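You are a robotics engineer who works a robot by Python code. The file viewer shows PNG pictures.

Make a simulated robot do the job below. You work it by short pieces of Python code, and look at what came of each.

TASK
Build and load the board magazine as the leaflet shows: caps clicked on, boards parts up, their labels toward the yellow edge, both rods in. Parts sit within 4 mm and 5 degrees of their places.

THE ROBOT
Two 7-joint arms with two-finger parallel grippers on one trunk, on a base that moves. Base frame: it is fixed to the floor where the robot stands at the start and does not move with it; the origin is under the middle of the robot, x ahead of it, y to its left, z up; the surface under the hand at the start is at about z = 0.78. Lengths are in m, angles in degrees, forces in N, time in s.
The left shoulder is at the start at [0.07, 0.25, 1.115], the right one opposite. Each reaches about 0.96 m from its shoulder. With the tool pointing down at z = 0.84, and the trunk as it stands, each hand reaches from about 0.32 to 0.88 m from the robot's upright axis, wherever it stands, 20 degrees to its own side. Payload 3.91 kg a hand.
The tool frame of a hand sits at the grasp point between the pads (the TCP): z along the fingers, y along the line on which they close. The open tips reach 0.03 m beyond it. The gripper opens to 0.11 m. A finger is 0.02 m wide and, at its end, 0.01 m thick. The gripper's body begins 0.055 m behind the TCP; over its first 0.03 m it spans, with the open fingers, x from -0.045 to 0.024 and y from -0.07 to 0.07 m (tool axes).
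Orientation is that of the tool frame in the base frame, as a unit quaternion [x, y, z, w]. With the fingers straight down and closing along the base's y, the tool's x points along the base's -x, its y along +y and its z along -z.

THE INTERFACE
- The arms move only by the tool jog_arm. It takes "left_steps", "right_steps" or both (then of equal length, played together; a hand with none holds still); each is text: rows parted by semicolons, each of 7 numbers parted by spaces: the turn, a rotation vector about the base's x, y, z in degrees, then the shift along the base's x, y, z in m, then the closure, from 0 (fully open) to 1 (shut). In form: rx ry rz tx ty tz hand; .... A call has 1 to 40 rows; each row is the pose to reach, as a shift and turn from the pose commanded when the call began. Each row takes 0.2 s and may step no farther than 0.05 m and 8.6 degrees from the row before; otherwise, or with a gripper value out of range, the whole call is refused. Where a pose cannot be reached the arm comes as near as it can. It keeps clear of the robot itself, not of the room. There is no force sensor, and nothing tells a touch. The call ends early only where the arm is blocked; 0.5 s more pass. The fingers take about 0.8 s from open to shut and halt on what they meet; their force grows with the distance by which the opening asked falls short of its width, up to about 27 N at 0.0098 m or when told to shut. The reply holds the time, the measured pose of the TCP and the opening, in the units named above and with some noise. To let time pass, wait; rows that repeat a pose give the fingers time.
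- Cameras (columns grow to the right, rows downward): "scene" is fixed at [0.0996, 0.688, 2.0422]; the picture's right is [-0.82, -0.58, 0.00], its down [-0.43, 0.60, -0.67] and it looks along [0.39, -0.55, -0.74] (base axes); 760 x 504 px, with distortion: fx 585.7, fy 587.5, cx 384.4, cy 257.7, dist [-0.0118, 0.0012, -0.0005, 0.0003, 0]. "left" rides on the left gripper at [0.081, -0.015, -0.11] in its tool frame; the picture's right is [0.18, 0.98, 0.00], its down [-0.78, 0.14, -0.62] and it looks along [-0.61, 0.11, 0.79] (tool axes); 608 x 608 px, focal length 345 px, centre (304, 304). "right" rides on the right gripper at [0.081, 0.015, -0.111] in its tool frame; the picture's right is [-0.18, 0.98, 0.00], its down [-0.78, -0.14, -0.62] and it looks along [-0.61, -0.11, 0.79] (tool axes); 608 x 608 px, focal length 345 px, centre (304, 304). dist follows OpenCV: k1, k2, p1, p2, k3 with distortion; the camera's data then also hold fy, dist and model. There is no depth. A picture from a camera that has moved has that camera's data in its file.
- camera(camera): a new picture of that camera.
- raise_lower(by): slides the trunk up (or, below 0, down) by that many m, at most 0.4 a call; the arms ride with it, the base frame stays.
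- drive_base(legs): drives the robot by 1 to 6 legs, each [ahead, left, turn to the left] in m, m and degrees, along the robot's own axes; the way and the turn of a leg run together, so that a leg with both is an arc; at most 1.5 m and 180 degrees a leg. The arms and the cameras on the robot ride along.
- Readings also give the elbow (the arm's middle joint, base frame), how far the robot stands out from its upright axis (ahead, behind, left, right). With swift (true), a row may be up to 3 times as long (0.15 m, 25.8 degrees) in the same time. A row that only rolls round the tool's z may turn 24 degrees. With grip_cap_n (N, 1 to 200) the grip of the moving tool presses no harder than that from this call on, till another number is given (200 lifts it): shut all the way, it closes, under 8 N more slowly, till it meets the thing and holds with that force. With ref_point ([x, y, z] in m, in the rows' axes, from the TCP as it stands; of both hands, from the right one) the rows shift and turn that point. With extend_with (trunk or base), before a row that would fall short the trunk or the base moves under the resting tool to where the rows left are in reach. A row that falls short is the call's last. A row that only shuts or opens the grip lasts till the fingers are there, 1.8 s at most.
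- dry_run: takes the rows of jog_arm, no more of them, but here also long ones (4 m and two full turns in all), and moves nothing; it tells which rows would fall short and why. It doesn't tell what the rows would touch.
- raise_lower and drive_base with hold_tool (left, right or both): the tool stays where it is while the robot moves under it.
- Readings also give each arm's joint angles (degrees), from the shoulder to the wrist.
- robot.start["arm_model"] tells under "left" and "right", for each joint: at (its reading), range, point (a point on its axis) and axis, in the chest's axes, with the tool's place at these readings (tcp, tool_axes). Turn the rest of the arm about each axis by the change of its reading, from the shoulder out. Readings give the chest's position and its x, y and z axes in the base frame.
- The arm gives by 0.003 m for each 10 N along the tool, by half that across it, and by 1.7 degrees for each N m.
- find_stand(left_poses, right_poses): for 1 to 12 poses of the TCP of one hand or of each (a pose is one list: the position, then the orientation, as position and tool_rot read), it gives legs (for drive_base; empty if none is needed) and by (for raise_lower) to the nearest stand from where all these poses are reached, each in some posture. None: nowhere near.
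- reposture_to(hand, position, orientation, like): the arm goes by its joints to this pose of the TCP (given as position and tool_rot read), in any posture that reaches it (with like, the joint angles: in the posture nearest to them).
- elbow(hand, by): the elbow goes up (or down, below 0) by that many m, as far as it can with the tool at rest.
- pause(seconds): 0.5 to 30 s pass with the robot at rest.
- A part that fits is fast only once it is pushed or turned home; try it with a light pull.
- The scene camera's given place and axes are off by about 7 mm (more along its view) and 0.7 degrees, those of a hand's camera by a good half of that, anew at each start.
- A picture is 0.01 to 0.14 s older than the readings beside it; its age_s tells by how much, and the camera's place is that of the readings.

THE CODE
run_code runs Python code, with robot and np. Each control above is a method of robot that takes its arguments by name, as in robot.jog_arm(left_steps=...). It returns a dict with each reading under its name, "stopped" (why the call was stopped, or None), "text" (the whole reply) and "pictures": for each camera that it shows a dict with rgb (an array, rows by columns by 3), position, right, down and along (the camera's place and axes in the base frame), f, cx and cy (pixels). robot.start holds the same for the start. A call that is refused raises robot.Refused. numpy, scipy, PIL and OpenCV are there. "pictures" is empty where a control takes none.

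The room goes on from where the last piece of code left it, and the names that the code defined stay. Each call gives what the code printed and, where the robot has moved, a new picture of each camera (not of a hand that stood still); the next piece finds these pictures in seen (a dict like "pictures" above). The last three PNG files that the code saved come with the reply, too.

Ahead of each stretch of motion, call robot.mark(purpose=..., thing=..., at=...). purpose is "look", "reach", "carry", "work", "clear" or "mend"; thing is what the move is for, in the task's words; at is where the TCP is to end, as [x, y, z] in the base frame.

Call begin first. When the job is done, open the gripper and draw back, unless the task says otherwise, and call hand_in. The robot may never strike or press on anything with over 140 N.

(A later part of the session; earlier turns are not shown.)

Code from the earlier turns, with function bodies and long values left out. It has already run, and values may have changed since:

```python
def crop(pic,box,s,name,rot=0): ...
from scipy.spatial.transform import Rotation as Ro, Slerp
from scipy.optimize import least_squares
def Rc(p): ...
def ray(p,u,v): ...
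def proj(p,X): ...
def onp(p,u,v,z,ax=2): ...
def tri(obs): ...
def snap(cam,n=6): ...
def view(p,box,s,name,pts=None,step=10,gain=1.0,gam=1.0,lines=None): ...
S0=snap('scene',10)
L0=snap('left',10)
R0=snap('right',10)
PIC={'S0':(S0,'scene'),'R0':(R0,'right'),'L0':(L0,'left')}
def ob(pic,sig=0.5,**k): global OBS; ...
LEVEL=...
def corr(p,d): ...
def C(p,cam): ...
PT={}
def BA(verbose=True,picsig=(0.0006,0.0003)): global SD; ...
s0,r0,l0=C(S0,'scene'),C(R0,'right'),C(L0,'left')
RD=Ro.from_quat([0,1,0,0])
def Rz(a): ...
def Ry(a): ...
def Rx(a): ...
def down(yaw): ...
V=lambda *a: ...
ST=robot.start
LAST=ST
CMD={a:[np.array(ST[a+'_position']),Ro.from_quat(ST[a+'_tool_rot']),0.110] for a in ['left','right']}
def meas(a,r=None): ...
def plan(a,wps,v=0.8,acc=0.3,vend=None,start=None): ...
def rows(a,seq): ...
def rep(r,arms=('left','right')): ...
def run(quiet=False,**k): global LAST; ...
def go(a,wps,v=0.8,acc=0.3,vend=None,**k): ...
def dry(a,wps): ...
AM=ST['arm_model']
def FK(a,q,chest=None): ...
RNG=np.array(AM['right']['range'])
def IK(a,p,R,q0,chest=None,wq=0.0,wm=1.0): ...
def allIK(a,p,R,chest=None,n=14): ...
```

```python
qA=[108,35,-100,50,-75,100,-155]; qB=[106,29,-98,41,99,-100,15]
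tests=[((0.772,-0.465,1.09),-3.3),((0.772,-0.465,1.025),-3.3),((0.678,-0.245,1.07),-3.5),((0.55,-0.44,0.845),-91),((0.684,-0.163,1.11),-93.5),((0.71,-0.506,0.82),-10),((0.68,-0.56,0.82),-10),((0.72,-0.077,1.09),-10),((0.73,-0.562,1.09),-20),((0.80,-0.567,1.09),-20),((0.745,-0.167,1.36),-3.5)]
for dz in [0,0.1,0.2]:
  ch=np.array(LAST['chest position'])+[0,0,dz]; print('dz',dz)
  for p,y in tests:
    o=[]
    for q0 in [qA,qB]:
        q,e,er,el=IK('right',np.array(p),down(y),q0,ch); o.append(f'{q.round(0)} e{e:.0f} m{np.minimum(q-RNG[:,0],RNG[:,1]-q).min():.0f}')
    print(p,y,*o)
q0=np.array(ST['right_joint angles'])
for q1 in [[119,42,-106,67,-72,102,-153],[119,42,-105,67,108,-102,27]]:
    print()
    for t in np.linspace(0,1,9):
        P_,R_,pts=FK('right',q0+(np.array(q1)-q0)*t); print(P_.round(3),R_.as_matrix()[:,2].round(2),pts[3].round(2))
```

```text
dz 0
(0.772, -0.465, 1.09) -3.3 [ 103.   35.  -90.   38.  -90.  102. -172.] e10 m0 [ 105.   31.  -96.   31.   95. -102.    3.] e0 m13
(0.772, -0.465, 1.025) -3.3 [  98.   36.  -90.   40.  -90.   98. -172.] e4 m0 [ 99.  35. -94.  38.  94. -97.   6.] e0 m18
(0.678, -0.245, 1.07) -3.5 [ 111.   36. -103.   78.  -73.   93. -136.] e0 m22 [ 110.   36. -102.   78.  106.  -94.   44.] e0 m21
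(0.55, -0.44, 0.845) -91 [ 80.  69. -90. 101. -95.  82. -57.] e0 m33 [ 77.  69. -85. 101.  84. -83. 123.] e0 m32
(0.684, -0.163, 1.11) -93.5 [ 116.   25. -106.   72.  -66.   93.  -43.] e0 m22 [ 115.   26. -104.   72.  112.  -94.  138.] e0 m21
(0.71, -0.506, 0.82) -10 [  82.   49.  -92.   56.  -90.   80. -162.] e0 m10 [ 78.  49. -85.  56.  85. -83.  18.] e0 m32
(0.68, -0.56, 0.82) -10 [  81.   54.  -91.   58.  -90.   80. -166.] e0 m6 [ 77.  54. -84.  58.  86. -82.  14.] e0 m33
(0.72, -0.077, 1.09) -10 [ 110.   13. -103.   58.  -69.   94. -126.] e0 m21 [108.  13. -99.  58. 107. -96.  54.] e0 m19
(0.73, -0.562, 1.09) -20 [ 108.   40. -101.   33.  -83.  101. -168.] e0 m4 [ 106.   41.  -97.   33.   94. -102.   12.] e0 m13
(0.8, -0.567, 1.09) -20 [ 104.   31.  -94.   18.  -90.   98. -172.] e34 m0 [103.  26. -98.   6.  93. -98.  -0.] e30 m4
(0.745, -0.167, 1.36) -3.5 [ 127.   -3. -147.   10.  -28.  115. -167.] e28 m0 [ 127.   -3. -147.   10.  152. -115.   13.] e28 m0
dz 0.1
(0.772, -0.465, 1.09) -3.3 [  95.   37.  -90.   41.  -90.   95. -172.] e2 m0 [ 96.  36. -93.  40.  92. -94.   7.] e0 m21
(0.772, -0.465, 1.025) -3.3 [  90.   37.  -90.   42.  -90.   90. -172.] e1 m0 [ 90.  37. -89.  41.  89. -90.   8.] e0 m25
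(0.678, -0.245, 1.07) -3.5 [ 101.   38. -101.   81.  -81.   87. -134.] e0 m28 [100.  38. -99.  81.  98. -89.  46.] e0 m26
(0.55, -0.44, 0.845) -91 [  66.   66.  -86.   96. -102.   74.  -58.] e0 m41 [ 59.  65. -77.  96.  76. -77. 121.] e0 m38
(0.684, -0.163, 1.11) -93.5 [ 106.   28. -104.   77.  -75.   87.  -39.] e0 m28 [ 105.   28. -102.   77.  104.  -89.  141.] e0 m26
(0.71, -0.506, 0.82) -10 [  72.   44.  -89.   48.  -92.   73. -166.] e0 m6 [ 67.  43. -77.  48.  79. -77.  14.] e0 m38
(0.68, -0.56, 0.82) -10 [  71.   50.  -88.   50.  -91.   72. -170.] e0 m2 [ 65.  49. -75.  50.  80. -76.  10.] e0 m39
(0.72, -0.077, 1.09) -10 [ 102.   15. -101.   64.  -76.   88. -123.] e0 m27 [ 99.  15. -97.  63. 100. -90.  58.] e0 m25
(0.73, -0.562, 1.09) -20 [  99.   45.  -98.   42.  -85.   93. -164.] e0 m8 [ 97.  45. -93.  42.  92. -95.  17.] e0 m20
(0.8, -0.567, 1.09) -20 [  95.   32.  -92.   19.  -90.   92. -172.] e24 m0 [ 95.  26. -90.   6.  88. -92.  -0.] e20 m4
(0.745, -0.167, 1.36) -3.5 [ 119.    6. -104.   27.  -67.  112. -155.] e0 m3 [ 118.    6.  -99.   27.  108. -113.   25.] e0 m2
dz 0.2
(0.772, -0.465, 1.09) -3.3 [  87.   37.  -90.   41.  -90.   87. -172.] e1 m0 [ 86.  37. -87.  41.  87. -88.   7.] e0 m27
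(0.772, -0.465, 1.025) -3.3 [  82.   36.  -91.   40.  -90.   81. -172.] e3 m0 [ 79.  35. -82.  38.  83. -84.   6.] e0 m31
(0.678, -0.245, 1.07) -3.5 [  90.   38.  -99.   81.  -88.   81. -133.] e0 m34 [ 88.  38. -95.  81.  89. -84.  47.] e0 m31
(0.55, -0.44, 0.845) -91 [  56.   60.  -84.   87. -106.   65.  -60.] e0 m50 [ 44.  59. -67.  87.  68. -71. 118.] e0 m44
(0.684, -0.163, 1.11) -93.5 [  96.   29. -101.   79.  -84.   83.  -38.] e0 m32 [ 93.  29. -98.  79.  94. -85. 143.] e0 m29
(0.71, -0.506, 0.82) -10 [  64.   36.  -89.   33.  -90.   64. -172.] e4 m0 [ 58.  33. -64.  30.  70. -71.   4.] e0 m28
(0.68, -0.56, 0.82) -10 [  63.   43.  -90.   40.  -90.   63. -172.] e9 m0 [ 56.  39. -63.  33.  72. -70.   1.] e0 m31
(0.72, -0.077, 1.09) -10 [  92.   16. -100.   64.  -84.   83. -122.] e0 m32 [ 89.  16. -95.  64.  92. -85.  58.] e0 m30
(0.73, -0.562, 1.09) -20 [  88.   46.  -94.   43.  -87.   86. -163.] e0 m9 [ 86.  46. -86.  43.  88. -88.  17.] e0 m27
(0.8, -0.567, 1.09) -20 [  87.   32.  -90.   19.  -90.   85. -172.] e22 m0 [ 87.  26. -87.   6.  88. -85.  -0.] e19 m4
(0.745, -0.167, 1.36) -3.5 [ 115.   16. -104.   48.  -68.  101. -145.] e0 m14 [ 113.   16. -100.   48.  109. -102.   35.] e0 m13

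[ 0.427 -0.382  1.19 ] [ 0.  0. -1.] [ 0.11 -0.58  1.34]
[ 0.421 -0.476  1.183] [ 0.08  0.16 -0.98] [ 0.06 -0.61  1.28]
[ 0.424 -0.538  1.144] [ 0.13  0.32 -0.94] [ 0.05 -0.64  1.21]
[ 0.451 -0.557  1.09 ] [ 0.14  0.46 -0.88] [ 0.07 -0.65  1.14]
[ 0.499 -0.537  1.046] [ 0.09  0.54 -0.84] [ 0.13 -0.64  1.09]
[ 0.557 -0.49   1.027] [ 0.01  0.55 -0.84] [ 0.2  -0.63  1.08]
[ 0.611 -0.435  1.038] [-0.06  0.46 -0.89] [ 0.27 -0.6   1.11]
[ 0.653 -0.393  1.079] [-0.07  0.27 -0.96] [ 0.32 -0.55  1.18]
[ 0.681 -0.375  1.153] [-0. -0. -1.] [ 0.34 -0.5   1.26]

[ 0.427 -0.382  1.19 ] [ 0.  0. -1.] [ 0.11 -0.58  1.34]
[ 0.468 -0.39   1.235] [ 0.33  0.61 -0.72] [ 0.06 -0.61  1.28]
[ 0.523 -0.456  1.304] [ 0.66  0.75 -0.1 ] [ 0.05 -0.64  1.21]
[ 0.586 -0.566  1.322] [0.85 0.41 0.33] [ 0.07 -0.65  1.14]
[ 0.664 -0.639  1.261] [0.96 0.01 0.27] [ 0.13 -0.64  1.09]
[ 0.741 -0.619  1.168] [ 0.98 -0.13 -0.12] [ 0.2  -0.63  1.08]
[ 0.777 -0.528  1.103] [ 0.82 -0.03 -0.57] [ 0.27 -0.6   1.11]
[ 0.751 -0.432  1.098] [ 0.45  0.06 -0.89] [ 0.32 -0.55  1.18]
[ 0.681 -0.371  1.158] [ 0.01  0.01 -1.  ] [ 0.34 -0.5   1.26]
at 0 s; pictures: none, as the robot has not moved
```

```python
YW=-3.5
def horiz(side,tilt=0,yaw=None): return Rz(YW if yaw is None else yaw)*Ry(-90+tilt)*down(90*side)
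qL=ST['left_joint angles']
for sh in [(0.04,-0.07,0.0),(0.04,-0.07,0.14)]:
  ch=np.array(LAST['chest position'])+sh; print('shift',sh)
  for p,y in tests+[((0.623,-0.159,1.36),-3.5),((0.69,-0.08,1.07),-183.5)]:
    q,e,er,el=IK('right',np.array(p),down(y),qA if y>-100 else [110,17,-105,68,-68,90,52],ch); print(p,y,f'{q.round(0)} e{e:.0f} m{np.minimum(q-RNG[:,0],RNG[:,1]-q).min():.0f}')
  for side in [1,-1]:
    print('side',side)
    for p,R in [((0.513,0.123,0.915),down(90*side+YW)),((0.66,0.30,0.915),down(90*side+YW)),((0.52,0.31,1.03),down(90*side+YW)),((0.50,-0.15,0.85),horiz(side,8)),((0.62,-0.16,0.83),horiz(side,18)),((0.50,-0.15,1.03),horiz(side)),((0.62,-0.16,1.03),horiz(side))]:
        print(p); allIK('left',p,R,ch,6)
```

```text
shift (0.04, -0.07, 0.0)
(0.772, -0.465, 1.09) -3.3 [ 110.   38. -103.   56.  -77.   98. -160.] e0 m12
(0.772, -0.465, 1.025) -3.3 [ 104.   41. -101.   60.  -80.   94. -158.] e0 m14
(0.678, -0.245, 1.07) -3.5 [ 113.   33. -103.   86.  -71.   91. -126.] e0 m24
(0.55, -0.44, 0.845) -91 [ 81.  68. -91. 112. -97.  82. -44.] e0 m32
(0.684, -0.163, 1.11) -93.5 [ 117.   22. -105.   78.  -64.   91.  -33.] e0 m24
(0.71, -0.506, 0.82) -10 [  83.   53.  -94.   75.  -92.   79. -148.] e0 m24
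(0.68, -0.56, 0.82) -10 [  81.   59.  -92.   77.  -92.   79. -152.] e0 m20
(0.72, -0.077, 1.09) -10 [ 112.    9. -102.   63.  -67.   92. -117.] e0 m23
(0.73, -0.562, 1.09) -20 [ 112.   49. -105.   60.  -79.   99. -150.] e0 m16
(0.8, -0.567, 1.09) -20 [ 106.   34. -101.   32.  -82.  101. -163.] e0 m9
(0.745, -0.167, 1.36) -3.5 [ 131.   -7. -147.   15.  -23.  115. -159.] e12 m0
(0.623, -0.159, 1.36) -3.5 [ 138.   14. -106.   58.  -48.  111. -130.] e0 m4
(0.69, -0.08, 1.07) -183.5 [ 112.   12. -104.   73.  -67.   89.   61.] e0 m26
side 1
(0.513, 0.123, 0.915)
   [  98.   49. -101.  122.  -88.   83.  -21.] elbow [0.39 0.47 1.15] margin 22.0
   [  97.   49. -100.  122.   91.  -84.  159.] elbow [0.39 0.47 1.15] margin 13.0
(0.66, 0.3, 0.915)
   [ 95.  56. -98.  92. -87.  86. -58.] elbow [0.35 0.5  1.13] margin 29.0
   [ 124.  -15.  144.   92.   49.   53. -140.] elbow [0.44 0.09 1.32] margin 3.0
   [ 93.  56. -95.  92.  91. -87. 123.] elbow [0.35 0.5  1.12] margin 28.0
   [ 118.  -21.  134.   92. -119.  -60.   34.] elbow [0.45 0.05 1.28] margin 2.0
(0.52, 0.31, 1.03)
   [111.  72. -98. 116. -79.  98. -49.] elbow [0.25 0.55 1.17] margin 17.0
   [ 150.  -14.  147.  116.   36.   50. -143.] elbow [0.32 0.09 1.45] margin 0.0
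   [111.  72. -98. 116. 101. -98. 131.] elbow [0.25 0.55 1.16] margin 17.0
(0.5, -0.15, 0.85)
   [  7.   0. -62. 115. 119.  69. -34.] elbow [0.17 0.16 0.72] margin 23.0
   [  2.  -3. -58. 115. -63. -64. 143.] elbow [0.13 0.15 0.72] margin 20.0
   [  97.  -17. -136.  115. -159.  112.   57.] elbow [0.49 0.05 1.14] margin 3.0
(0.62, -0.16, 0.83)
   [  85.    0. -121.  102.    9.  -91. -149.] elbow [0.51 0.17 1.07] margin 23.0
   [ 21.  -3. -54. 102. 139.  70. -37.] elbow [0.26 0.14 0.75] margin 20.0
   [  93.   -5. -129.  102. -163.   89.   42.] elbow [0.51 0.13 1.13] margin 1.0
(0.5, -0.15, 1.03)
   [ 126.  -17. -124.  126. -142.  108.   59.] elbow [0.42 0.05 1.33] margin 6.0
   [ 22.  -8. -62. 126. 125.  83. -51.] elbow [0.27 0.11 0.75] margin 15.0
   [ 21.  -9. -62. 126. -56. -82. 128.] elbow [0.26 0.1  0.75] margin 14.0
(0.62, -0.16, 1.03)
   [ 118.   -7. -127.  111. -156.   96.   45.] elbow [0.46 0.12 1.29] margin 8.0
   [ 35.  -5. -55. 111. 137.  77. -43.] elbow [0.35 0.13 0.8 ] margin 18.0
   [ 34.  -6. -54. 111. -44. -76. 136.] elbow [0.34 0.12 0.79] margin 17.0
side -1
(0.513, 0.123, 0.915)
   [ 96.  49. -99. 122.  91. -84. -21.] elbow [0.39 0.47 1.14] margin 22.0
   [  99.   49. -102.  122.  -88.   82.  159.] elbow [0.39 0.47 1.15] margin 13.0
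(0.66, 0.3, 0.915)
   [121. -18. 139.  92.  55.  56.  36.] elbow [0.45 0.07 1.3 ] margin 5.0
   [ 93.  56. -95.  92.  91. -87. -57.] elbow [0.35 0.5  1.12] margin 28.0
   [ 121.  -19.  138.   92. -124.  -57. -144.] elbow [0.45 0.07 1.3 ] margin 4.0
   [ 95.  56. -99.  92. -87.  85. 122.] elbow [0.35 0.5  1.13] margin 30.0
(0.52, 0.31, 1.03)
   [147. -18. 142. 116.  42.  54.  32.] elbow [0.33 0.07 1.43] margin 5.0
   [-28. 121.  29. 116. 114. -77. -55.] elbow [0.22 0.52 1.3 ] margin 26.0
   [ 147.  -19.  142.  116. -137.  -54. -149.] elbow [0.33 0.07 1.43] margin 4.0
   [110.  72. -97. 116. 101. -98. -49.] elbow [0.25 0.55 1.16] margin 17.0
   [112.  71. -99. 116. -78.  98. 131.] elbow [0.25 0.55 1.17] margin 17.0
(0.5, -0.15, 0.85)
   [ 11.   2. -65. 115. -59. -73. -32.] elbow [0.19 0.18 0.72] margin 25.0
(0.62, -0.16, 0.83)
   [ 31.   3. -64. 102. -34. -77. -27.] elbow [0.32 0.18 0.77] margin 26.0
(0.5, -0.15, 1.03)
   [ 25.  -7. -64. 126. -54. -86. -49.] elbow [0.29 0.12 0.76] margin 16.0
(0.62, -0.16, 1.03)
   [ 43.  -0. -62. 111. -38. -83. -35.] elbow [0.39 0.16 0.83] margin 23.0
shift (0.04, -0.07, 0.14)
(0.772, -0.465, 1.09) -3.3 [  96.   42.  -98.   63.  -84.   89. -157.] e0 m15
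(0.772, -0.465, 1.025) -3.3 [  90.   42.  -96.   62.  -87.   84. -157.] e0 m15
(0.678, -0.245, 1.07) -3.5 [  98.   35. -101.   90.  -83.   84. -122.] e0 m31
(0.55, -0.44, 0.845) -91 [  61.   63.  -86.  104. -109.   72.  -45.] e0 m40
(0.684, -0.163, 1.11) -93.5 [ 103.   24. -103.   85.  -77.   84.  -28.] e0 m31
(0.71, -0.506, 0.82) -10 [  69.   47.  -91.   64.  -96.   68. -151.] e0 m21
(0.68, -0.56, 0.82) -10 [  67.   53.  -90.   67.  -96.   68. -155.] e0 m17
(0.72, -0.077, 1.09) -10 [  99.   11. -101.   69.  -79.   85. -113.] e0 m30
(0.73, -0.562, 1.09) -20 [  97.   53.  -98.   66.  -85.   89. -147.] e0 m25
(0.8, -0.567, 1.09) -20 [  94.   40.  -96.   42.  -85.   90. -158.] e0 m14
(0.745, -0.167, 1.36) -3.5 [ 121.   11. -105.   49.  -61.  103. -138.] e0 m12
(0.623, -0.159, 1.36) -3.5 [ 128.   22. -103.   81.  -56.   98. -120.] e0 m17
(0.69, -0.08, 1.07) -183.5 [  98.   14. -102.   77.  -80.   82.   65.] e0 m33
side 1
(0.513, 0.123, 0.915)
   [  77.   47.  -99.  118. -107.   78.  -21.] elbow [0.39 0.46 1.19] margin 26.0
   [ 64.  48. -83. 118.  69. -87. 156.] elbow [0.37 0.46 1.13] margin 16.0
(0.66, 0.3, 0.915)
   [ 76.  54. -92.  88. -98.  76. -58.] elbow [0.36 0.49 1.19] margin 39.0
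   [ 108.  -15.  142.   88.   64.   46. -148.] elbow [0.49 0.09 1.36] margin 5.0
   [ 71.  54. -85.  88.  79. -80. 121.] elbow [0.35 0.49 1.18] margin 35.0
   [ 103.  -20.  134.   88. -107.  -52.   29.] elbow [0.48 0.06 1.33] margin 3.0
(0.52, 0.31, 1.03)
   [ 86.  73. -91. 118. -93.  86. -48.] elbow [0.25 0.56 1.24] margin 26.0
   [ 132.  -14.  147.  118.   60.   39. -161.] elbow [0.41 0.09 1.5 ] margin 0.0
   [ 83.  73. -88. 118.  86. -87. 132.] elbow [0.24 0.56 1.24] margin 26.0
   [ 129.  -18.  143.  118. -115.  -43.   15.] elbow [0.42 0.07 1.48] margin 4.0
(0.5, -0.15, 0.85)
   [  3.   4. -62.  98. 107.  60. -12.] elbow [0.14 0.19 0.86] margin 27.0
(0.62, -0.16, 0.83)
   [  62.    3. -115.   85.  -12.  -85. -155.] elbow [0.46 0.18 1.06] margin 17.0
   [ 16.  -1. -56.  85. 128.  57. -19.] elbow [0.23 0.16 0.87] margin 22.0
   [  83.  -15. -146.   86. -164.   84.   55.] elbow [0.49 0.06 1.19] margin 0.0
(0.5, -0.15, 1.03)
   [  9.   1. -63. 117. 113.  68. -33.] elbow [0.18 0.17 0.86] margin 24.0
   [  5.  -2. -60. 117. -69. -63. 145.] elbow [0.15 0.15 0.86] margin 21.0
(0.62, -0.16, 1.03)
   [ 24.  -0. -59. 103. 125.  65. -27.] elbow [0.28 0.16 0.89] margin 23.0
   [ 18.  -4. -52. 103. -59. -58. 148.] elbow [0.24 0.14 0.88] margin 19.0
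   [ 102.  -14. -138.  103. -164.  100.   53.] elbow [0.49 0.07 1.32] margin 0.0
side -1
(0.513, 0.123, 0.915)
   [ 74.  48. -95. 118.  72. -80. -22.] elbow [0.38 0.46 1.18] margin 26.0
   [  68.   48.  -88.  118. -110.   84.  157.] elbow [0.37 0.46 1.15] margin 15.0
(0.66, 0.3, 0.915)
   [105. -18. 137.  88.  69.  50.  30.] elbow [0.49 0.07 1.34] margin 5.0
   [ 73.  54. -87.  88.  80. -79. -59.] elbow [0.35 0.49 1.18] margin 36.0
   [ 105.  -17.  138.   88. -111.  -49. -150.] elbow [0.49 0.07 1.34] margin 6.0
   [ 76.  54. -91.  88. -98.  77. 122.] elbow [0.35 0.49 1.19] margin 38.0
(0.52, 0.31, 1.03)
   [131. -15. 146. 118.  62.  40.  18.] elbow [0.42 0.09 1.5 ] margin 1.0
   [ 84.  73. -88. 118.  86. -87. -48.] elbow [0.24 0.56 1.24] margin 26.0
   [ 132.  -14.  147.  118. -120.  -39. -161.] elbow [0.41 0.09 1.5 ] margin 0.0
   [ 85.  73. -90. 118. -93.  87. 132.] elbow [0.24 0.56 1.24] margin 26.0
(0.5, -0.15, 0.85)
   [  8.   6. -67.  98. -69. -66. -10.] elbow [0.17 0.2  0.86] margin 29.0
(0.62, -0.16, 0.83)
   [ 26.   4. -70.  85. -44. -66. -10.] elbow [0.29 0.19 0.9 ] margin 27.0
(0.5, -0.15, 1.03)
   [ 13.   2. -66. 117. -65. -72. -31.] elbow [0.21 0.18 0.87] margin 25.0
(0.62, -0.16, 1.03)
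   [ 31.   3. -65. 103. -52. -71. -22.] elbow [0.32 0.19 0.91] margin 26.0
at 0 s; pictures: none, as the robot has not moved
```

```python
def mg(q): return np.minimum(q-RNG[:,0],RNG[:,1]-q).min()
for sh in [(0.04,-0.13,0.2),(0.03,-0.17,0.22)]:
  ch=np.array(LAST['chest position'])+sh; print('shift',sh)
  for p,y in tests+[((0.623,-0.159,1.36),-3.5),((0.69,-0.08,1.07),-183.5)]:
    q,e,er,el=IK('right',np.array(p),down(y),qA if y>-100 else [110,17,-105,68,-68,90,52],ch); print(p,y,f'{q.round(0)} e{e:.0f} m{mg(q):.0f}',el.round(2))
  for side in [1,-1]:
    print('side',side)
    for i,(p,R) in enumerate([((0.513,0.123,0.915),down(90*side+YW)),((0.66,0.30,0.915),down(90*side+YW)),((0.52,0.31,1.03),down(90*side+YW)),((0.50,-0.15,0.85),horiz(side,8)),((0.62,-0.16,0.83),horiz(side,18)),((0.50,-0.15,1.03),horiz(side)),((0.62,-0.16,1.03),horiz(side))]):
        q0=[70,50,-90,110,72,-80,60+80*side] if i<3 else [10,5,-65,100,-65,-66,60+80*side]
        q,e,er,el=IK('left',np.array(p),R,q0,ch); print(p,f'{q.round(0)} e{e:.0f} m{mg(q):.0f}',el.round(2))
r=robot.dry_run(right_steps='0 0 0 0.01 0 0 0'); print(r)
```

```text
shift (0.04, -0.13, 0.2)
(0.772, -0.465, 1.09) -3.3 [  91.   39.  -97.   66.  -87.   84. -150.] e0 m22 [ 0.43 -0.61  1.32]
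(0.772, -0.465, 1.025) -3.3 [  84.   38.  -96.   64.  -90.   80. -150.] e0 m22 [ 0.44 -0.61  1.28]
(0.678, -0.245, 1.07) -3.5 [  92.   28. -101.   87.  -88.   80. -117.] e0 m35 [ 0.47 -0.55  1.32]
(0.55, -0.44, 0.845) -91 [  57.   54.  -89.  100. -115.   68.  -38.] e0 m44 [ 0.32 -0.69  1.18]
(0.684, -0.163, 1.11) -93.5 [  96.   17. -102.   80.  -82.   81.  -24.] e0 m34 [ 0.5  -0.48  1.35]
(0.71, -0.506, 0.82) -10 [  64.   40.  -93.   61.  -99.   64. -147.] e0 m25 [ 0.4  -0.62  1.18]
(0.68, -0.56, 0.82) -10 [  63.   47.  -91.   65.  -99.   63. -149.] e0 m23 [ 0.37 -0.66  1.18]
(0.72, -0.077, 1.09) -10 [  92.    3.  -99.   62.  -84.   83. -112.] e0 m26 [ 0.51 -0.38  1.32]
(0.73, -0.562, 1.09) -20 [  91.   51.  -97.   72.  -88.   84. -139.] e0 m31 [ 0.38 -0.68  1.32]
(0.8, -0.567, 1.09) -20 [  89.   39.  -96.   49.  -87.   85. -149.] e0 m23 [ 0.43 -0.61  1.31]
(0.745, -0.167, 1.36) -3.5 [ 116.    7. -103.   52.  -64.   99. -132.] e0 m16 [ 0.47 -0.41  1.49]
(0.623, -0.159, 1.36) -3.5 [ 123.   17. -102.   82.  -59.   93. -114.] e0 m22 [ 0.44 -0.48  1.52]
(0.69, -0.08, 1.07) -183.5 [  91.    6. -100.   70.  -85.   81.   67.] e0 m29 [ 0.51 -0.4   1.32]
side 1
(0.513, 0.123, 0.915) [ 49.  53. -73. 114.  61. -84. 145.] e0 m27 [0.31 0.43 1.15]
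(0.66, 0.3, 0.915) [ 62.  55. -79.  80.  76. -76. 112.] e0 m39 [0.33 0.44 1.2 ]
(0.52, 0.31, 1.03) [ 66.  77. -78. 112.  81. -82. 122.] e0 m32 [0.21 0.51 1.27]
(0.5, -0.15, 0.85) [-15.  -3. -38.  97. -90. -34. 172.] e4 m0 [0.02 0.09 0.93]
(0.62, -0.16, 0.83) [  3.  -5. -37.  83. -64. -37. 157.] e0 m15 [0.14 0.07 0.92]
(0.5, -0.15, 1.03) [ -6.   3. -50. 118. -73. -49. 152.] e0 m20 [0.08 0.13 0.92]
(0.62, -0.16, 1.03) [  7.  -2. -43. 104. -64. -44. 150.] e0 m21 [0.17 0.1  0.92]
side -1
(0.513, 0.123, 0.915) [ 61.  54. -88. 114.  65. -77. -31.] e0 m30 [0.33 0.43 1.19]
(0.66, 0.3, 0.915) [ 63.  55. -81.  80.  77. -75. -68.] e0 m40 [0.33 0.44 1.21]
(0.52, 0.31, 1.03) [ 67.  77. -79. 112.  81. -82. -58.] e0 m32 [0.21 0.51 1.28]
(0.5, -0.15, 0.85) [  5.  13. -65.  95. -74. -60.   0.] e0 m36 [0.15 0.19 0.92]
(0.62, -0.16, 0.83) [ 21.  10. -67.  83. -49. -58.  -4.] e0 m33 [0.26 0.17 0.95]
(0.5, -0.15, 1.03) [  6.  11. -61. 118. -69. -64. -22.] e0 m26 [0.16 0.18 0.92]
(0.62, -0.16, 1.03) [ 23.  11. -61. 104. -56. -63. -17.] e0 m34 [0.27 0.18 0.95]
shift (0.03, -0.17, 0.22)
(0.772, -0.465, 1.09) -3.3 [  89.   34.  -97.   63.  -87.   83. -147.] e0 m25 [ 0.44 -0.63  1.33]
(0.772, -0.465, 1.025) -3.3 [  83.   33.  -96.   61.  -91.   78. -148.] e0 m24 [ 0.44 -0.62  1.29]
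(0.678, -0.245, 1.07) -3.5 [  90.   22. -101.   82.  -89.   79. -117.] e0 m36 [ 0.48 -0.55  1.33]
(0.55, -0.44, 0.845) -91 [  58.   48.  -92.   97. -116.   68.  -35.] e0 m47 [ 0.34 -0.7   1.18]
(0.684, -0.163, 1.11) -93.5 [  94.   11. -101.   74.  -84.   81.  -24.] e0 m34 [ 0.5  -0.48  1.36]
(0.71, -0.506, 0.82) -10 [  63.   34.  -93.   57.  -99.   63. -145.] e0 m27 [ 0.4  -0.63  1.18]
(0.68, -0.56, 0.82) -10 [  62.   42.  -92.   62. -100.   62. -147.] e0 m25 [ 0.37 -0.67  1.19]
(0.72, -0.077, 1.09) -10 [  89.   -4.  -98.   52.  -86.   83. -114.] e0 m19 [ 0.5  -0.37  1.32]
(0.73, -0.562, 1.09) -20 [  89.   47.  -97.   71.  -88.   83. -135.] e0 m32 [ 0.39 -0.7   1.33]
(0.8, -0.567, 1.09) -20 [  88.   35.  -95.   49.  -87.   84. -146.] e0 m26 [ 0.44 -0.63  1.32]
(0.745, -0.167, 1.36) -3.5 [ 113.    1. -101.   46.  -66.   99. -133.] e0 m16 [ 0.47 -0.41  1.49]
(0.623, -0.159, 1.36) -3.5 [ 120.   12. -101.   78.  -60.   92. -113.] e0 m23 [ 0.44 -0.48  1.53]
(0.69, -0.08, 1.07) -183.5 [ 88.  -1. -99.  61. -88.  81.  65.] e0 m22 [ 0.5  -0.39  1.32]
side 1
(0.513, 0.123, 0.915) [ 46.  56. -70. 110.  61. -81. 139.] e0 m33 [0.28 0.4  1.17]
(0.66, 0.3, 0.915) [ 59.  54. -76.  73.  76. -74. 105.] e0 m41 [0.32 0.39 1.21]
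(0.52, 0.31, 1.03) [ 61.  78. -74. 107.  81. -80. 115.] e0 m35 [0.19 0.47 1.29]
(0.5, -0.15, 0.85) [-17.  -3. -31.  97. -90. -26. 172.] e7 m0 [0.   0.05 0.95]
(0.62, -0.16, 0.83) [  0.  -6. -29.  82. -65. -29. 155.] e0 m17 [0.12 0.03 0.94]
(0.5, -0.15, 1.03) [-11.   4. -41. 118. -73. -40. 152.] e0 m20 [0.04 0.09 0.94]
(0.62, -0.16, 1.03) [  3.  -2. -35. 104. -63. -36. 149.] e0 m21 [0.14 0.06 0.94]
side -1
(0.513, 0.123, 0.915) [ 57.  57. -84. 110.  65. -75. -38.] e0 m34 [0.3  0.41 1.21]
(0.66, 0.3, 0.915) [ 60.  54. -78.  73.  77. -73. -75.] e0 m42 [0.32 0.39 1.22]
(0.52, 0.31, 1.03) [ 62.  78. -76. 107.  81. -79. -65.] e0 m36 [0.19 0.47 1.29]
(0.5, -0.15, 0.85) [  4.  17. -63.  95. -74. -58.   5.] e0 m40 [0.14 0.18 0.95]
(0.62, -0.16, 0.83) [ 20.  13. -65.  82. -50. -54.  -1.] e0 m36 [0.24 0.16 0.97]
(0.5, -0.15, 1.03) [  4.  17. -58. 118. -68. -60. -18.] e0 m26 [0.14 0.18 0.95]
(0.62, -0.16, 1.03) [ 21.  15. -58. 104. -57. -59. -14.] e0 m38 [0.25 0.17 0.97]
{'stopped': None, 'text': 'every row is in reach', 'every row is in reach': '', 'pictures': {}}
at 0 s; pictures: scene
```

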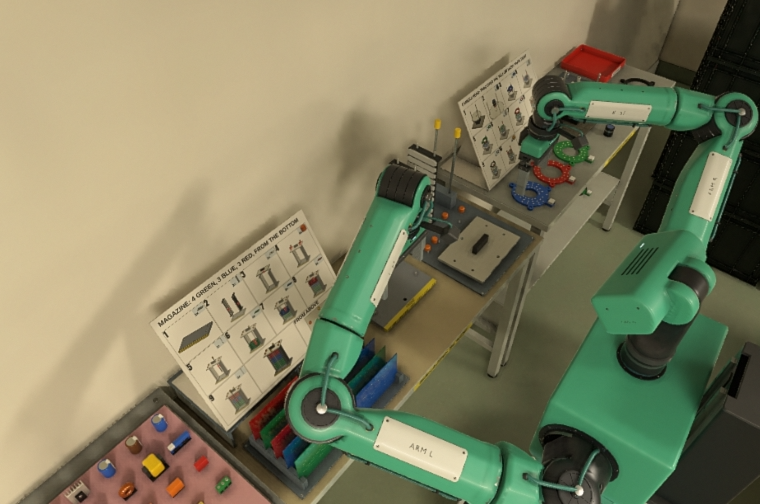

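```python
robot.mark(purpose='reach',thing='side wall (stand for the whole job)',at=[0.47,-0.51,1.39])
r=robot.raise_lower(by=0.2,hold_tool='left'); print(r['text']); LAST=r
r=robot.drive_base(legs=[[0.04,-0.13,0]],hold_tool='left'); print(r['text']); LAST=r
q0=np.array(r['right_joint angles'])
q1,e,er,el=IK('right',V(0.67,-0.378,1.17),down(-3.3),qA); print(q1,e)
for t in np.linspace(0,1,9):
    P_,R_,pts=FK('right',q0+(np.array(q1)-q0)*t); print(P_.round(3),R_.as_matrix()[:,2].round(2),pts[3].round(2))
```

```text
time_s: 3.6
left_position: [0.4957, 0.0672, 1.2204]
left_tool_rot: [0.0, 1.0, 0.001, -0.001]
left_grip_width: 0.1102
left_joint angles: [93.3, 28.8, -78.6, 110.9, -82.6, 101.1, -96.9]
left_elbow: [0.428, 0.4276, 1.3394]
right_position: [0.4312, -0.3831, 1.3867]
right_tool_rot: [0.0, 1.0, 0.002, -0.001]
right_grip_width: 0.11
right_joint angles: [-6.3, 124.1, 28.4, 111.8, -51.0, 93.8, -146.2]
right_elbow: [0.1127, -0.5753, 1.543]
trunk travel left (down, up): [-0.75, 0.19]
robot x, y, heading: [-0.0018, -0.0003, -0.2]
stands out: [0.542, 0.29, 0.496, 0.665]
chest position: [0.0048, -0.0019, 1.3128]
chest axes: [[1.0, 0.0, -0.0033], [0.0, 1.0, 0.001], [0.0033, -0.001, 1.0]]
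time_s: 7.2
left_position: [0.4948, 0.0691, 1.2197]
left_tool_rot: [0.001, 1.0, 0.001, -0.001]
left_grip_width: 0.1102
left_joint angles: [93.0, 49.6, -76.0, 123.7, -79.2, 102.4, -104.5]
left_elbow: [0.3837, 0.4143, 1.3294]
right_position: [0.4712, -0.5132, 1.3882]
right_tool_rot: [0.001, 1.0, 0.002, -0.001]
right_grip_width: 0.11
right_joint angles: [-6.2, 124.4, 28.7, 111.3, -50.6, 94.2, -146.4]
right_elbow: [0.1515, -0.7045, 1.5385]
trunk travel left (down, up): [-0.744, 0.196]
robot x, y, heading: [0.0413, -0.1285, -0.2]
stands out: [0.504, 0.29, 0.617, 0.663]
chest position: [0.0423, -0.1297, 1.3083]
chest axes: [[1.0, -0.0014, -0.003], [0.0014, 1.0, 0.0005], [0.003, -0.0005, 1.0]]
[ 103.0663   43.1092 -101.3849   92.0284  -80.5491   87.3025 -129.0321] 0.0008732110699881645
[ 0.466 -0.512  1.39 ] [ 0.  0. -1.] [ 0.15 -0.7   1.54]
[ 0.46  -0.592  1.364] [ 0.07  0.14 -0.99] [ 0.11 -0.74  1.48]
[ 0.463 -0.638  1.313] [ 0.1   0.28 -0.96] [ 0.09 -0.77  1.41]
[ 0.486 -0.641  1.252] [ 0.1   0.4  -0.91] [ 0.11 -0.78  1.34]
[ 0.524 -0.607  1.199] [ 0.06  0.47 -0.88] [ 0.16 -0.78  1.28]
[ 0.569 -0.546  1.165] [-0.01  0.48 -0.88] [ 0.23 -0.76  1.26]
[ 0.609 -0.476  1.151] [-0.06  0.41 -0.91] [ 0.3  -0.73  1.27]
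[ 0.641 -0.414  1.152] [-0.07  0.24 -0.97] [ 0.36 -0.69  1.31]
[ 0.67  -0.378  1.17 ] [ 0.  0. -1.] [ 0.41 -0.64  1.37]
at 7 s; pictures: scene, right
```

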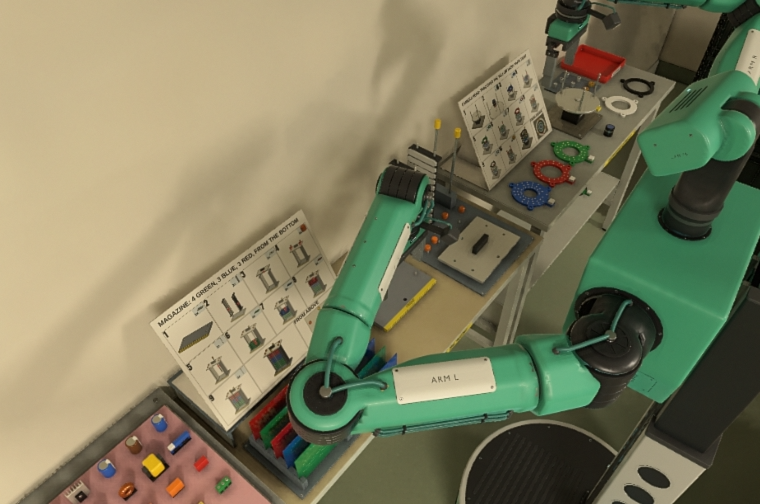

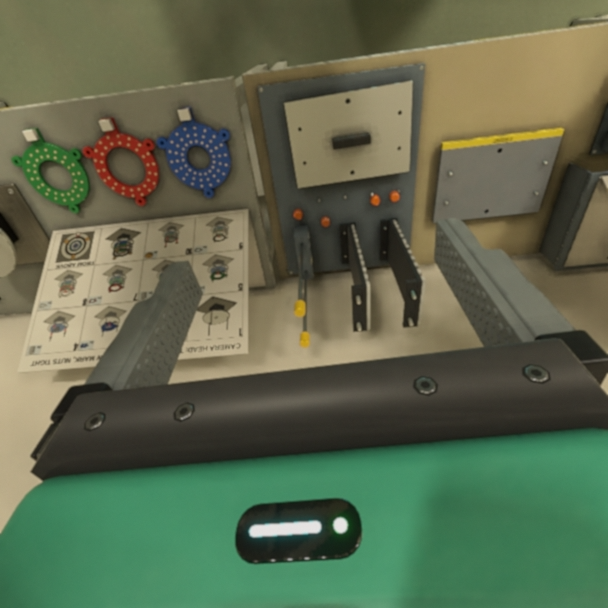

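```python
R1=snap('right',6); L1=snap('left',6); PIC['R1']=(R1,'right'); PIC['L1']=(L1,'left')
print(R1['position'],seen['right']['position'],L1['position'])
def pv(k,box,s,name,pts=True,**kw):
    p=C(*PIC[k]); X=np.array(list(PT.values())); ok=(X-p['position'])@p['along']>0.03
    view(p,box,s,name,pts=proj(p,X[ok]) if pts else None,**kw)
pv('R1',(275,180,435,360),7,'a.png',gam=0.8)
pv('R1',(250,55,580,240),4.5,'b.png')
pv('L1',(0,0,300,300),3.5,'c.png')
```

```text
[ 0.3904 -0.4998  1.4987] [ 0.3904 -0.4998  1.4987] [0.4141 0.0525 1.3296]
at 7 s; pictures: a.png, b.png, c.png
```

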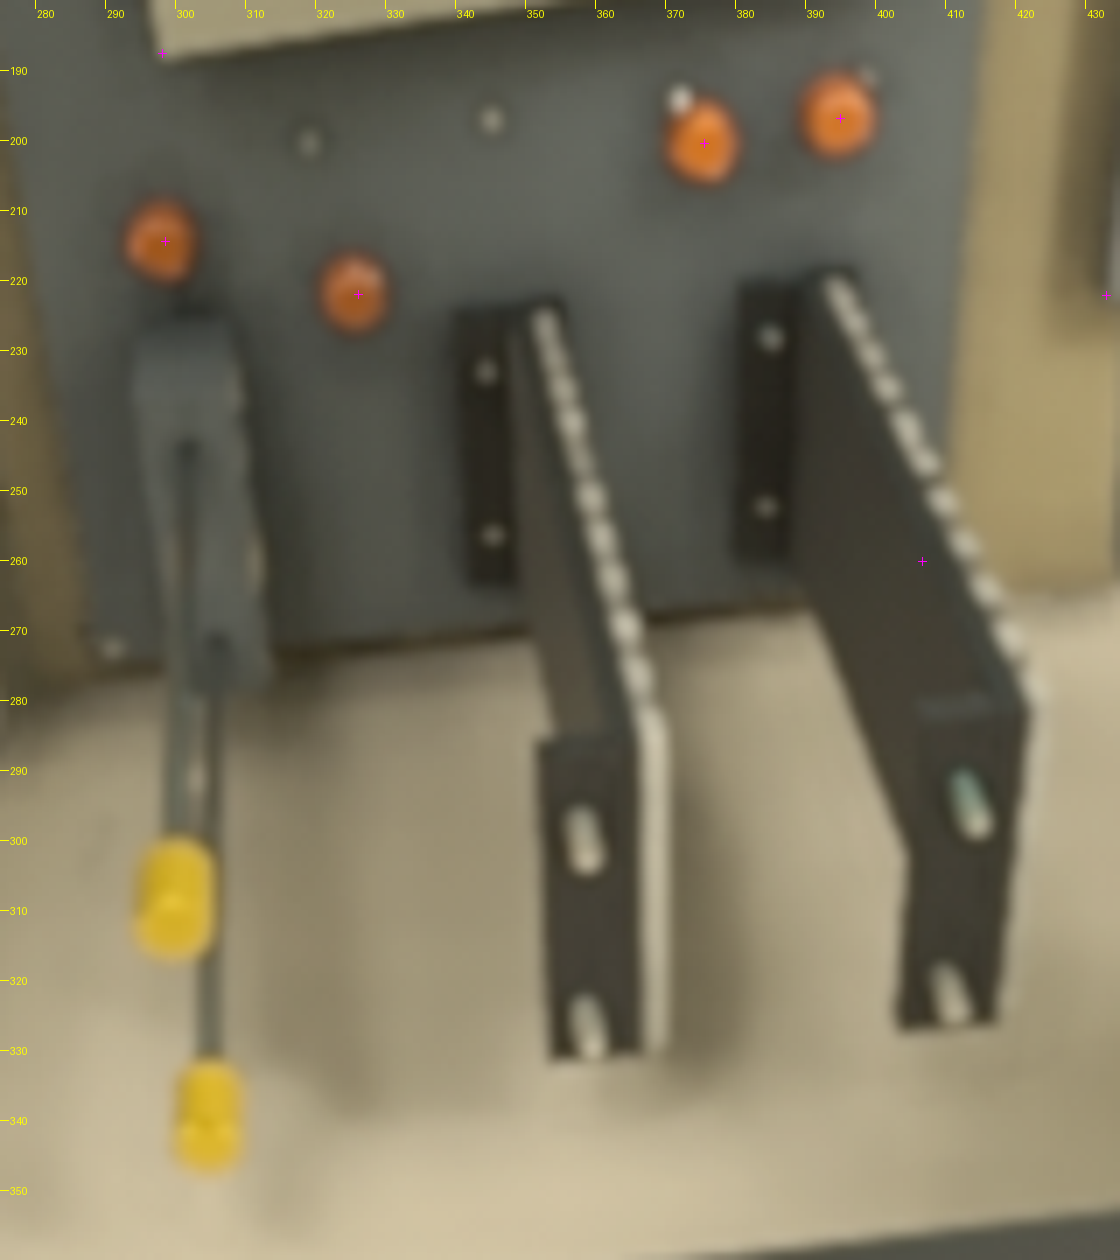

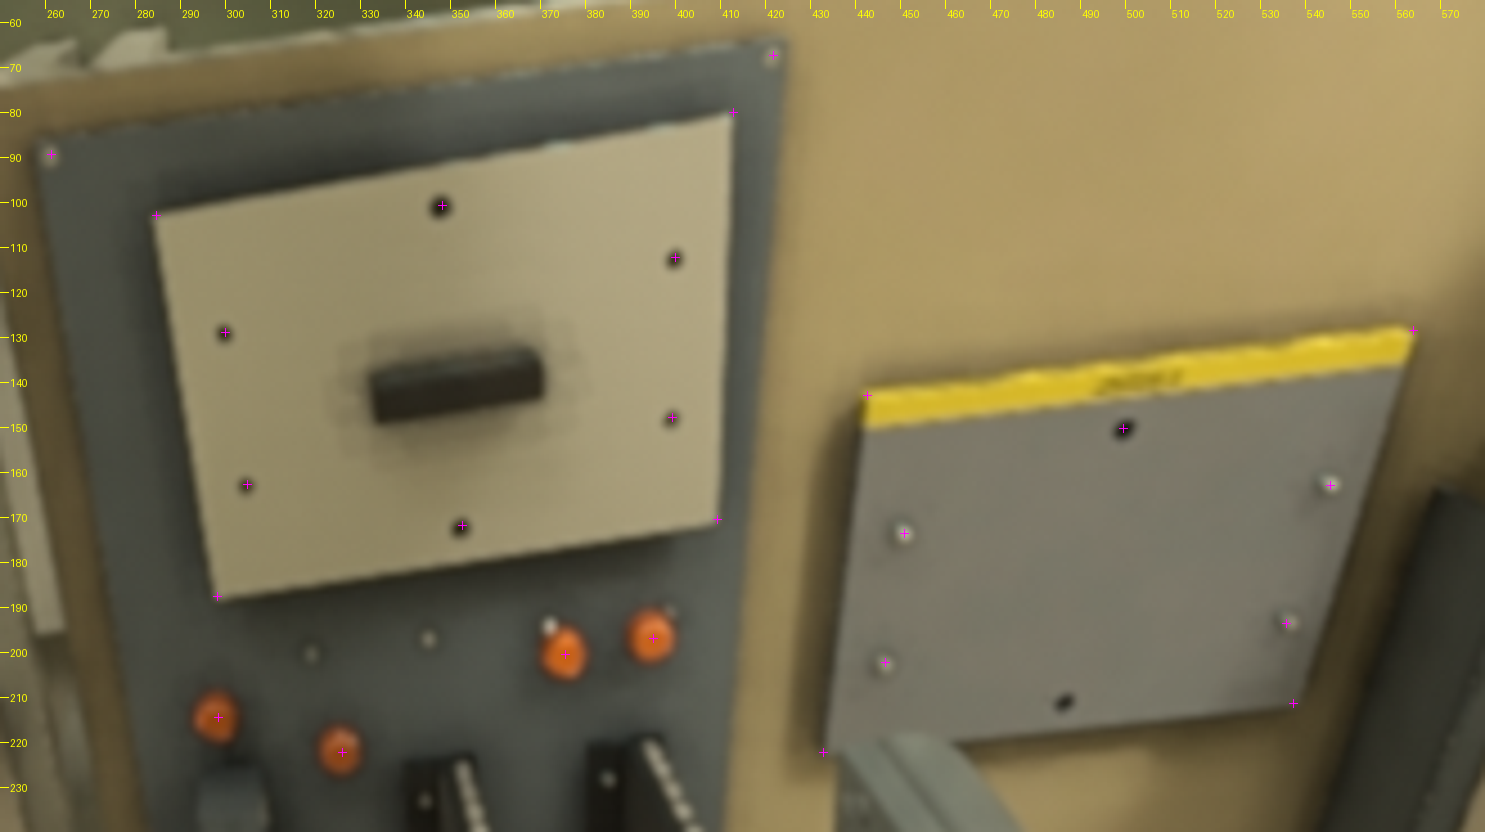

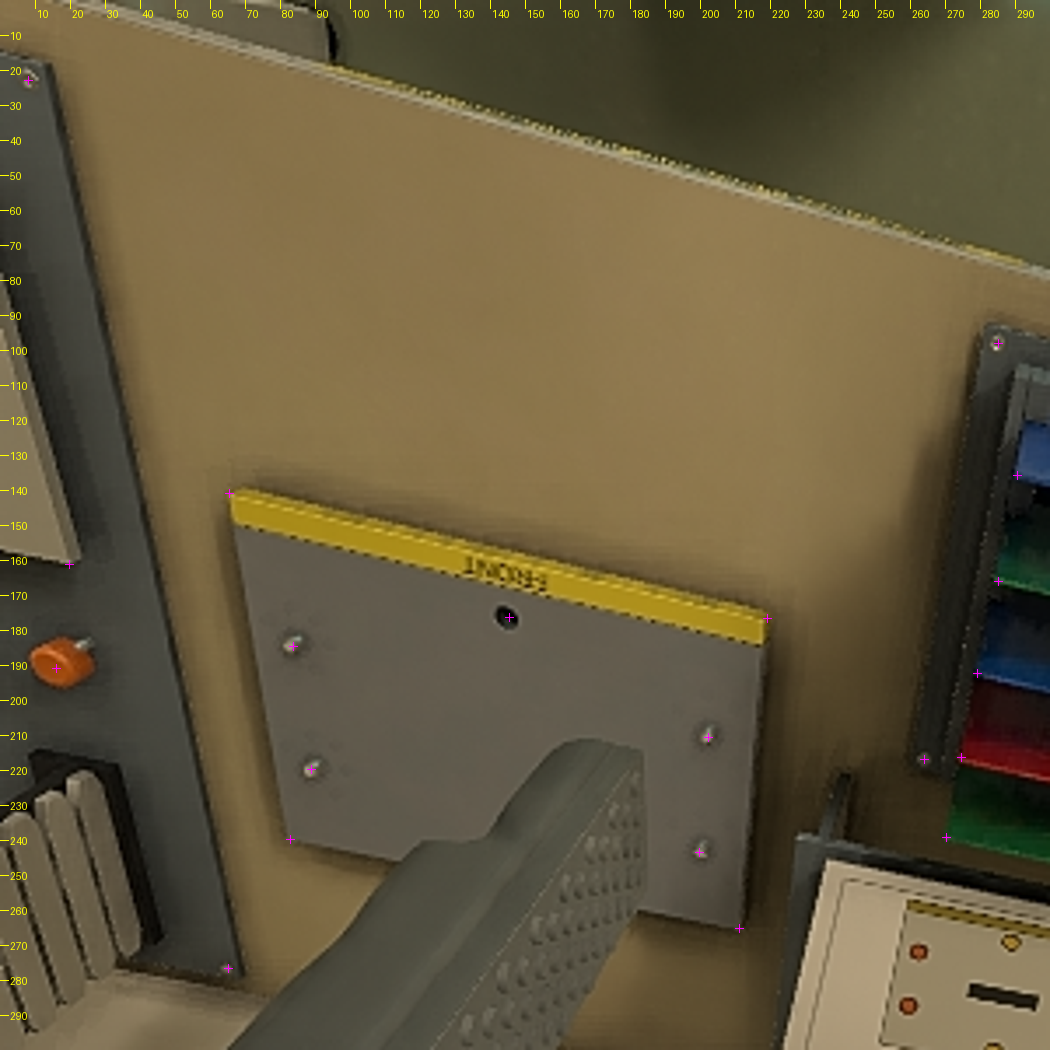

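```python
def blob(p,u,v,r=4,sign=-1,ch=None):
    g=p['rgb'].astype(float).mean(2) if ch is None else ch(p['rgb'].astype(float))
    for it in range(3):
        u0,v0=int(u),int(v); R_=int(r+2)
        yy,xx=np.mgrid[v0-R_:v0+R_+1,u0-R_:u0+R_+1]; w=g[yy,xx]*sign; d=np.hypot(xx+.5-u,yy+.5-v)
        bg=np.median(w[(d>r)&(d<=r+2)]); w=(w-bg)*(d<=r); w=np.clip(w-0.35*w.max(),0,None)
        u,v=(w*(xx+.5)).sum()/w.sum(),(w*(yy+.5)).sum()/w.sum()
    return round(u,2),round(v,2)
def auto(k,ns,r=4,sign=-1,sig=0.3):
    p=C(*PIC[k])
    for n in ns:
        uv=proj(p,PT[n])[0]; b=blob(p,*uv,r,sign); ob(k,sig=sig,**{n:b}); print(k,n,b,(np.array(b)-uv).round(1))
TH=['th_fr','th_nr','th_n','th_nl','th_fl','th_f']
auto('R1',TH+['bh_n']); auto('R0',TH); auto('L0',['bh_n'],5); auto('L1',['bh_n'],5)
ob('R1',sig=0.3,bh_f=blob(R1,486.5,211.2))
ob('R1',ts_nr=(261.2,89.6),ts_nl=(421.5,67.6),tc_nr=(284.2,102.8),tc_nl=(412.8,80.2),tc_fl=(409.6,171.3),tc_fr=(298,188.5),bp_nr=(450.8,173.6),bp_fr=(446.7,202.4),bp_nl=(545.6,162.7),bp_fl=(536.2,193.2),bc_nl=(564.3,128.3),bc_fl=(537.6,212),
  cap1=(297.7,214.8),cap2=(325.5,222.3),cap3=(375.5,200.8),cap4=(394.7,197),
  w1pn=(385,228.2),w1pf=(384.4,252.4),w2pn=(344.4,233),w2pf=(345.4,256.5),
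  w1sn=(414.7,297.7),w1sf=(411.5,324),w2sn=(358.9,302.6),w2sf=(359.4,329.5),
  w1tnr=(406.3,282),w1tnl=(422,281.3),w1tfr=(403,327.2),w1tfl=(417.3,326.3),w2tnr=(351.6,286.5),w2tnl=(366.3,285.3),w2tfr=(353.4,331.5),w2tfl=(366.8,330.8),
  rod1=(300,312.3),rod2=(304.7,343.3),rod1b=(301.7,244),rod2b=(306,271.7))
ob('R0',w1pn=(335.8,305.8),w1pf=(337.6,329.2),w2pn=(288.2,310.3),rod1b=(234.3,327),rod2b=(243,355))
ob('S0',w2sf=(417.4,143.7),w2sn=(434.7,151.8),w1sf=(397.8,158.6),w1sn=(415.5,166.4),w2tnr=(442.2,157.8),w2tnl=(437.3,161.8),w2tfr=(413.6,143.9),w2tfl=(408,148.4),w1tfr=(394.5,159),w1tfl=(388.5,163.6),rod1=(458,129.5),rod2=(437.8,120.8),rod1b=(449.5,193))
LEVEL+=[['w1pn','w1pf','w2pn','w2pf'],['w1sn','w1sf','w2sn','w2sf'],[f'w{i}t{a}{b}' for i in '12' for a in 'nf' for b in 'rl'],['rod1','rod2'],['rod1b','rod2b']]
BA(False)
def show(*pre):
    for n in sorted(PT):
        if n.startswith(pre): print(n,PT[n],(SD[n]*1000).round(1))
show('w','rod','b')
robot.mark(purpose='reach',thing='first side wall',at=[0.68,-0.378,1.17])
q1,e,er,el=IK('right',V(0.68,-0.378,1.17),down(-3.3),qA)
r=robot.reposture_to(hand='right',position=[0.68,-0.378,1.17],orientation=list(down(-3.3).as_quat()),like=list(q1)); LAST=r
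CMD['right']=[V(0.68,-0.378,1.17),down(-3.3),0.11]; CMD['left']=[*meas('left'),0.11]; rep(r)
```

```text
R1 th_fr (np.float64(304.66), np.float64(163.11)) [-0.3  0.5]
R1 th_nr (np.float64(299.83), np.float64(129.3)) [-0.4  0.5]
R1 th_n (np.float64(347.89), np.float64(101.11)) [-0.4  0.5]
R1 th_nl (np.float64(399.93), np.float64(112.78)) [-0.2  0.5]
R1 th_fl (np.float64(399.23), np.float64(148.33)) [-0.2  0.4]
R1 th_f (np.float64(352.34), np.float64(172.49)) [-0.5  0.7]
R1 bh_n (np.float64(499.87), np.float64(150.57)) [0.2 0.5]
R0 th_fr (np.float64(228.88), np.float64(239.72)) [0.2 0.1]
R0 th_nr (np.float64(217.48), np.float64(203.2)) [0.2 0.1]
R0 th_n (np.float64(273.17), np.float64(171.9)) [ 0.1 -0.1]
R0 th_nl (np.float64(339.62), np.float64(185.08)) [0.1 0.1]
R0 th_fl (np.float64(342.86), np.float64(223.88)) [-0.  0.]
R0 th_f (np.float64(288.64), np.float64(249.43)) [-0.   0.2]
L0 bh_n (np.float64(145.54), np.float64(175.49)) [-0.4  0.4]
L1 bh_n (np.float64(144.78), np.float64(176.14)) [-0.7 -0.3]
scene [ 0.49  0.05 -0.32] [ 3.3  1.5 -5.7] sd [0.17 0.18 0.19] [4.6 4.4 4.1]
left [ 0.08 -0.54  0.1 ] [-0.5  2.2  0.9] sd [0.19 0.19 0.16] [2.3 2.5 2.3]
right [ 0.04 -0.06 -0.31] [-0.5 -1.5  0.5] sd [0.14 0.16 0.15] [2.5 2.5 2.3]
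L0 rms 0.22 []
L1 rms 0.12 []
R0 rms 0.39 [('bc_nr', array([0.7, 2.4]))]
R1 rms 0.14 []
S0 rms 0.25 []
bc_fl [ 0.7683 -0.0598  0.7942] [3.1 2.8 3. ]
bc_fr [ 0.7546 -0.2786  0.7942] [3.2 2.8 3. ]
bc_nl [ 0.6059 -0.0491  0.7942] [2.8 2.6 3. ]
bc_nr [ 0.5928 -0.2688  0.7941] [2.9 2.6 3. ]
bh_f [ 0.748  -0.1673  0.7942] [3.  2.8 3. ]
bh_n [ 0.6251 -0.1605  0.7944] [2.7 2.5 3. ]
bp_fl [ 0.7218 -0.0771  0.8024] [3.  2.7 3.1]
bp_fr [ 0.7097 -0.2557  0.8023] [3.  2.7 3. ]
bp_nl [ 0.6617 -0.0728  0.8024] [2.8 2.6 3. ]
bp_nr [ 0.6508 -0.2518  0.8023] [2.8 2.6 3. ]
rod1 [ 0.7295 -0.567   1.0724] [3.3 2.9 3.1]
rod1b [ 0.7331 -0.5658  0.8367] [3.4 3.  3.5]
rod2 [ 0.7986 -0.5713  1.0724] [3.5 3.  3.1]
rod2b [ 0.8042 -0.5698  0.8367] [3.7 3.1 3.5]
w1pf [ 0.8102 -0.3858  0.7933] [3.7 3.  4. ]
w1pn [ 0.7504 -0.3824  0.7933] [3.5 2.9 4. ]
w1sf [ 0.8092 -0.3854  1.048 ] [3.2 2.9 2.8]
w1sn [ 0.7512 -0.3818  1.0481] [3.  2.8 2.8]
w1tfl [ 0.8317 -0.3708  1.0307] [3.1 2.9 2.8]
w1tfr [ 0.8295 -0.3964  1.0307] [3.2 2.9 2.8]
w1tnl [ 0.7335 -0.3657  1.0307] [3.  2.8 2.8]
w1tnr [ 0.7305 -0.3909  1.0307] [3.  2.8 2.8]
w2pf [ 0.8061 -0.4757  0.7933] [3.7 3.1 4. ]
w2pn [ 0.7459 -0.4718  0.7933] [3.5 2.9 4. ]
w2sf [ 0.8052 -0.4751  1.048 ] [3.2 2.9 2.8]
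w2sn [ 0.7454 -0.4714  1.048 ] [3.1 2.8 2.8]
w2tfl [ 0.8269 -0.4611  1.0307] [3.2 3.  2.8]
w2tfr [ 0.8245 -0.4857  1.0307] [3.3 3.  2.8]
w2tnl [ 0.7256 -0.4557  1.0307] [3.  2.8 2.8]
w2tnr [ 0.7239 -0.4796  1.0307] [3.  2.8 2.8]
t 12.8 stopped None
left [0.4945 0.0696 1.2197] err mm [0. 0. 0.] deg [0. 0. 0.] w 0.1102 q [93.2, 49.6, -76.0, 123.9, -79.0, 102.5, -104.3] elb [0.3837, 0.4143, 1.3294]
right [ 0.6801 -0.3782  1.1694] err mm [ 0.1 -0.2 -0.6] deg [0.   0.   0.09] w 0.11 q [101.6, 42.9, -98.9, 91.0, -81.7, 88.8, -129.5] elb [0.4084, -0.6366, 1.3672]
at 13 s; pictures: scene, right
```

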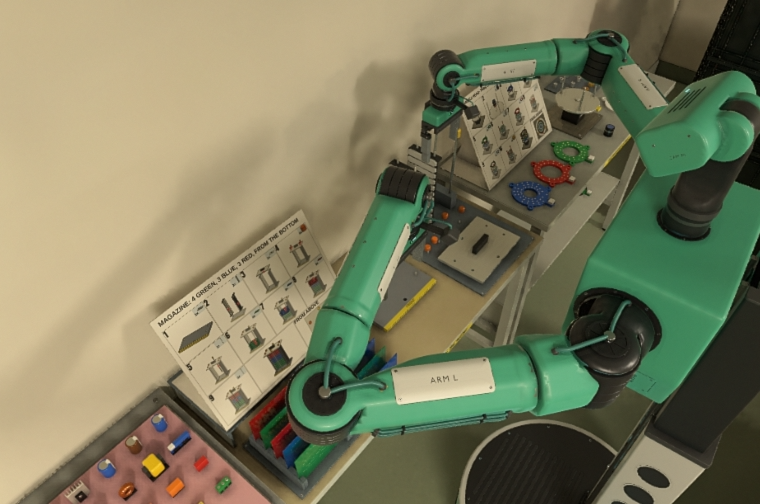

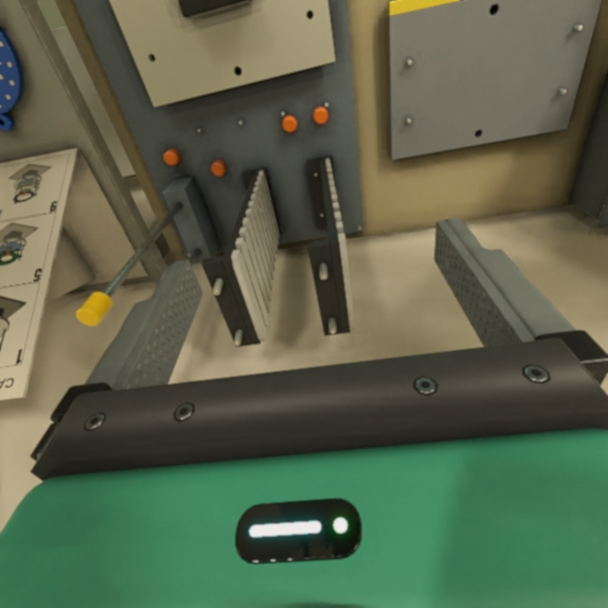

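```python
R2=snap('right',6); PIC['R2']=(R2,'right')
pv('R2',(190,145,370,355),6.5,'a.png',gam=0.75)
pv('R2',(375,0,608,170),6,'b.png')
pv('R2',(60,0,370,340),4,'c.png')
```

```text
at 13 s; pictures: a.png, b.png, c.png
```

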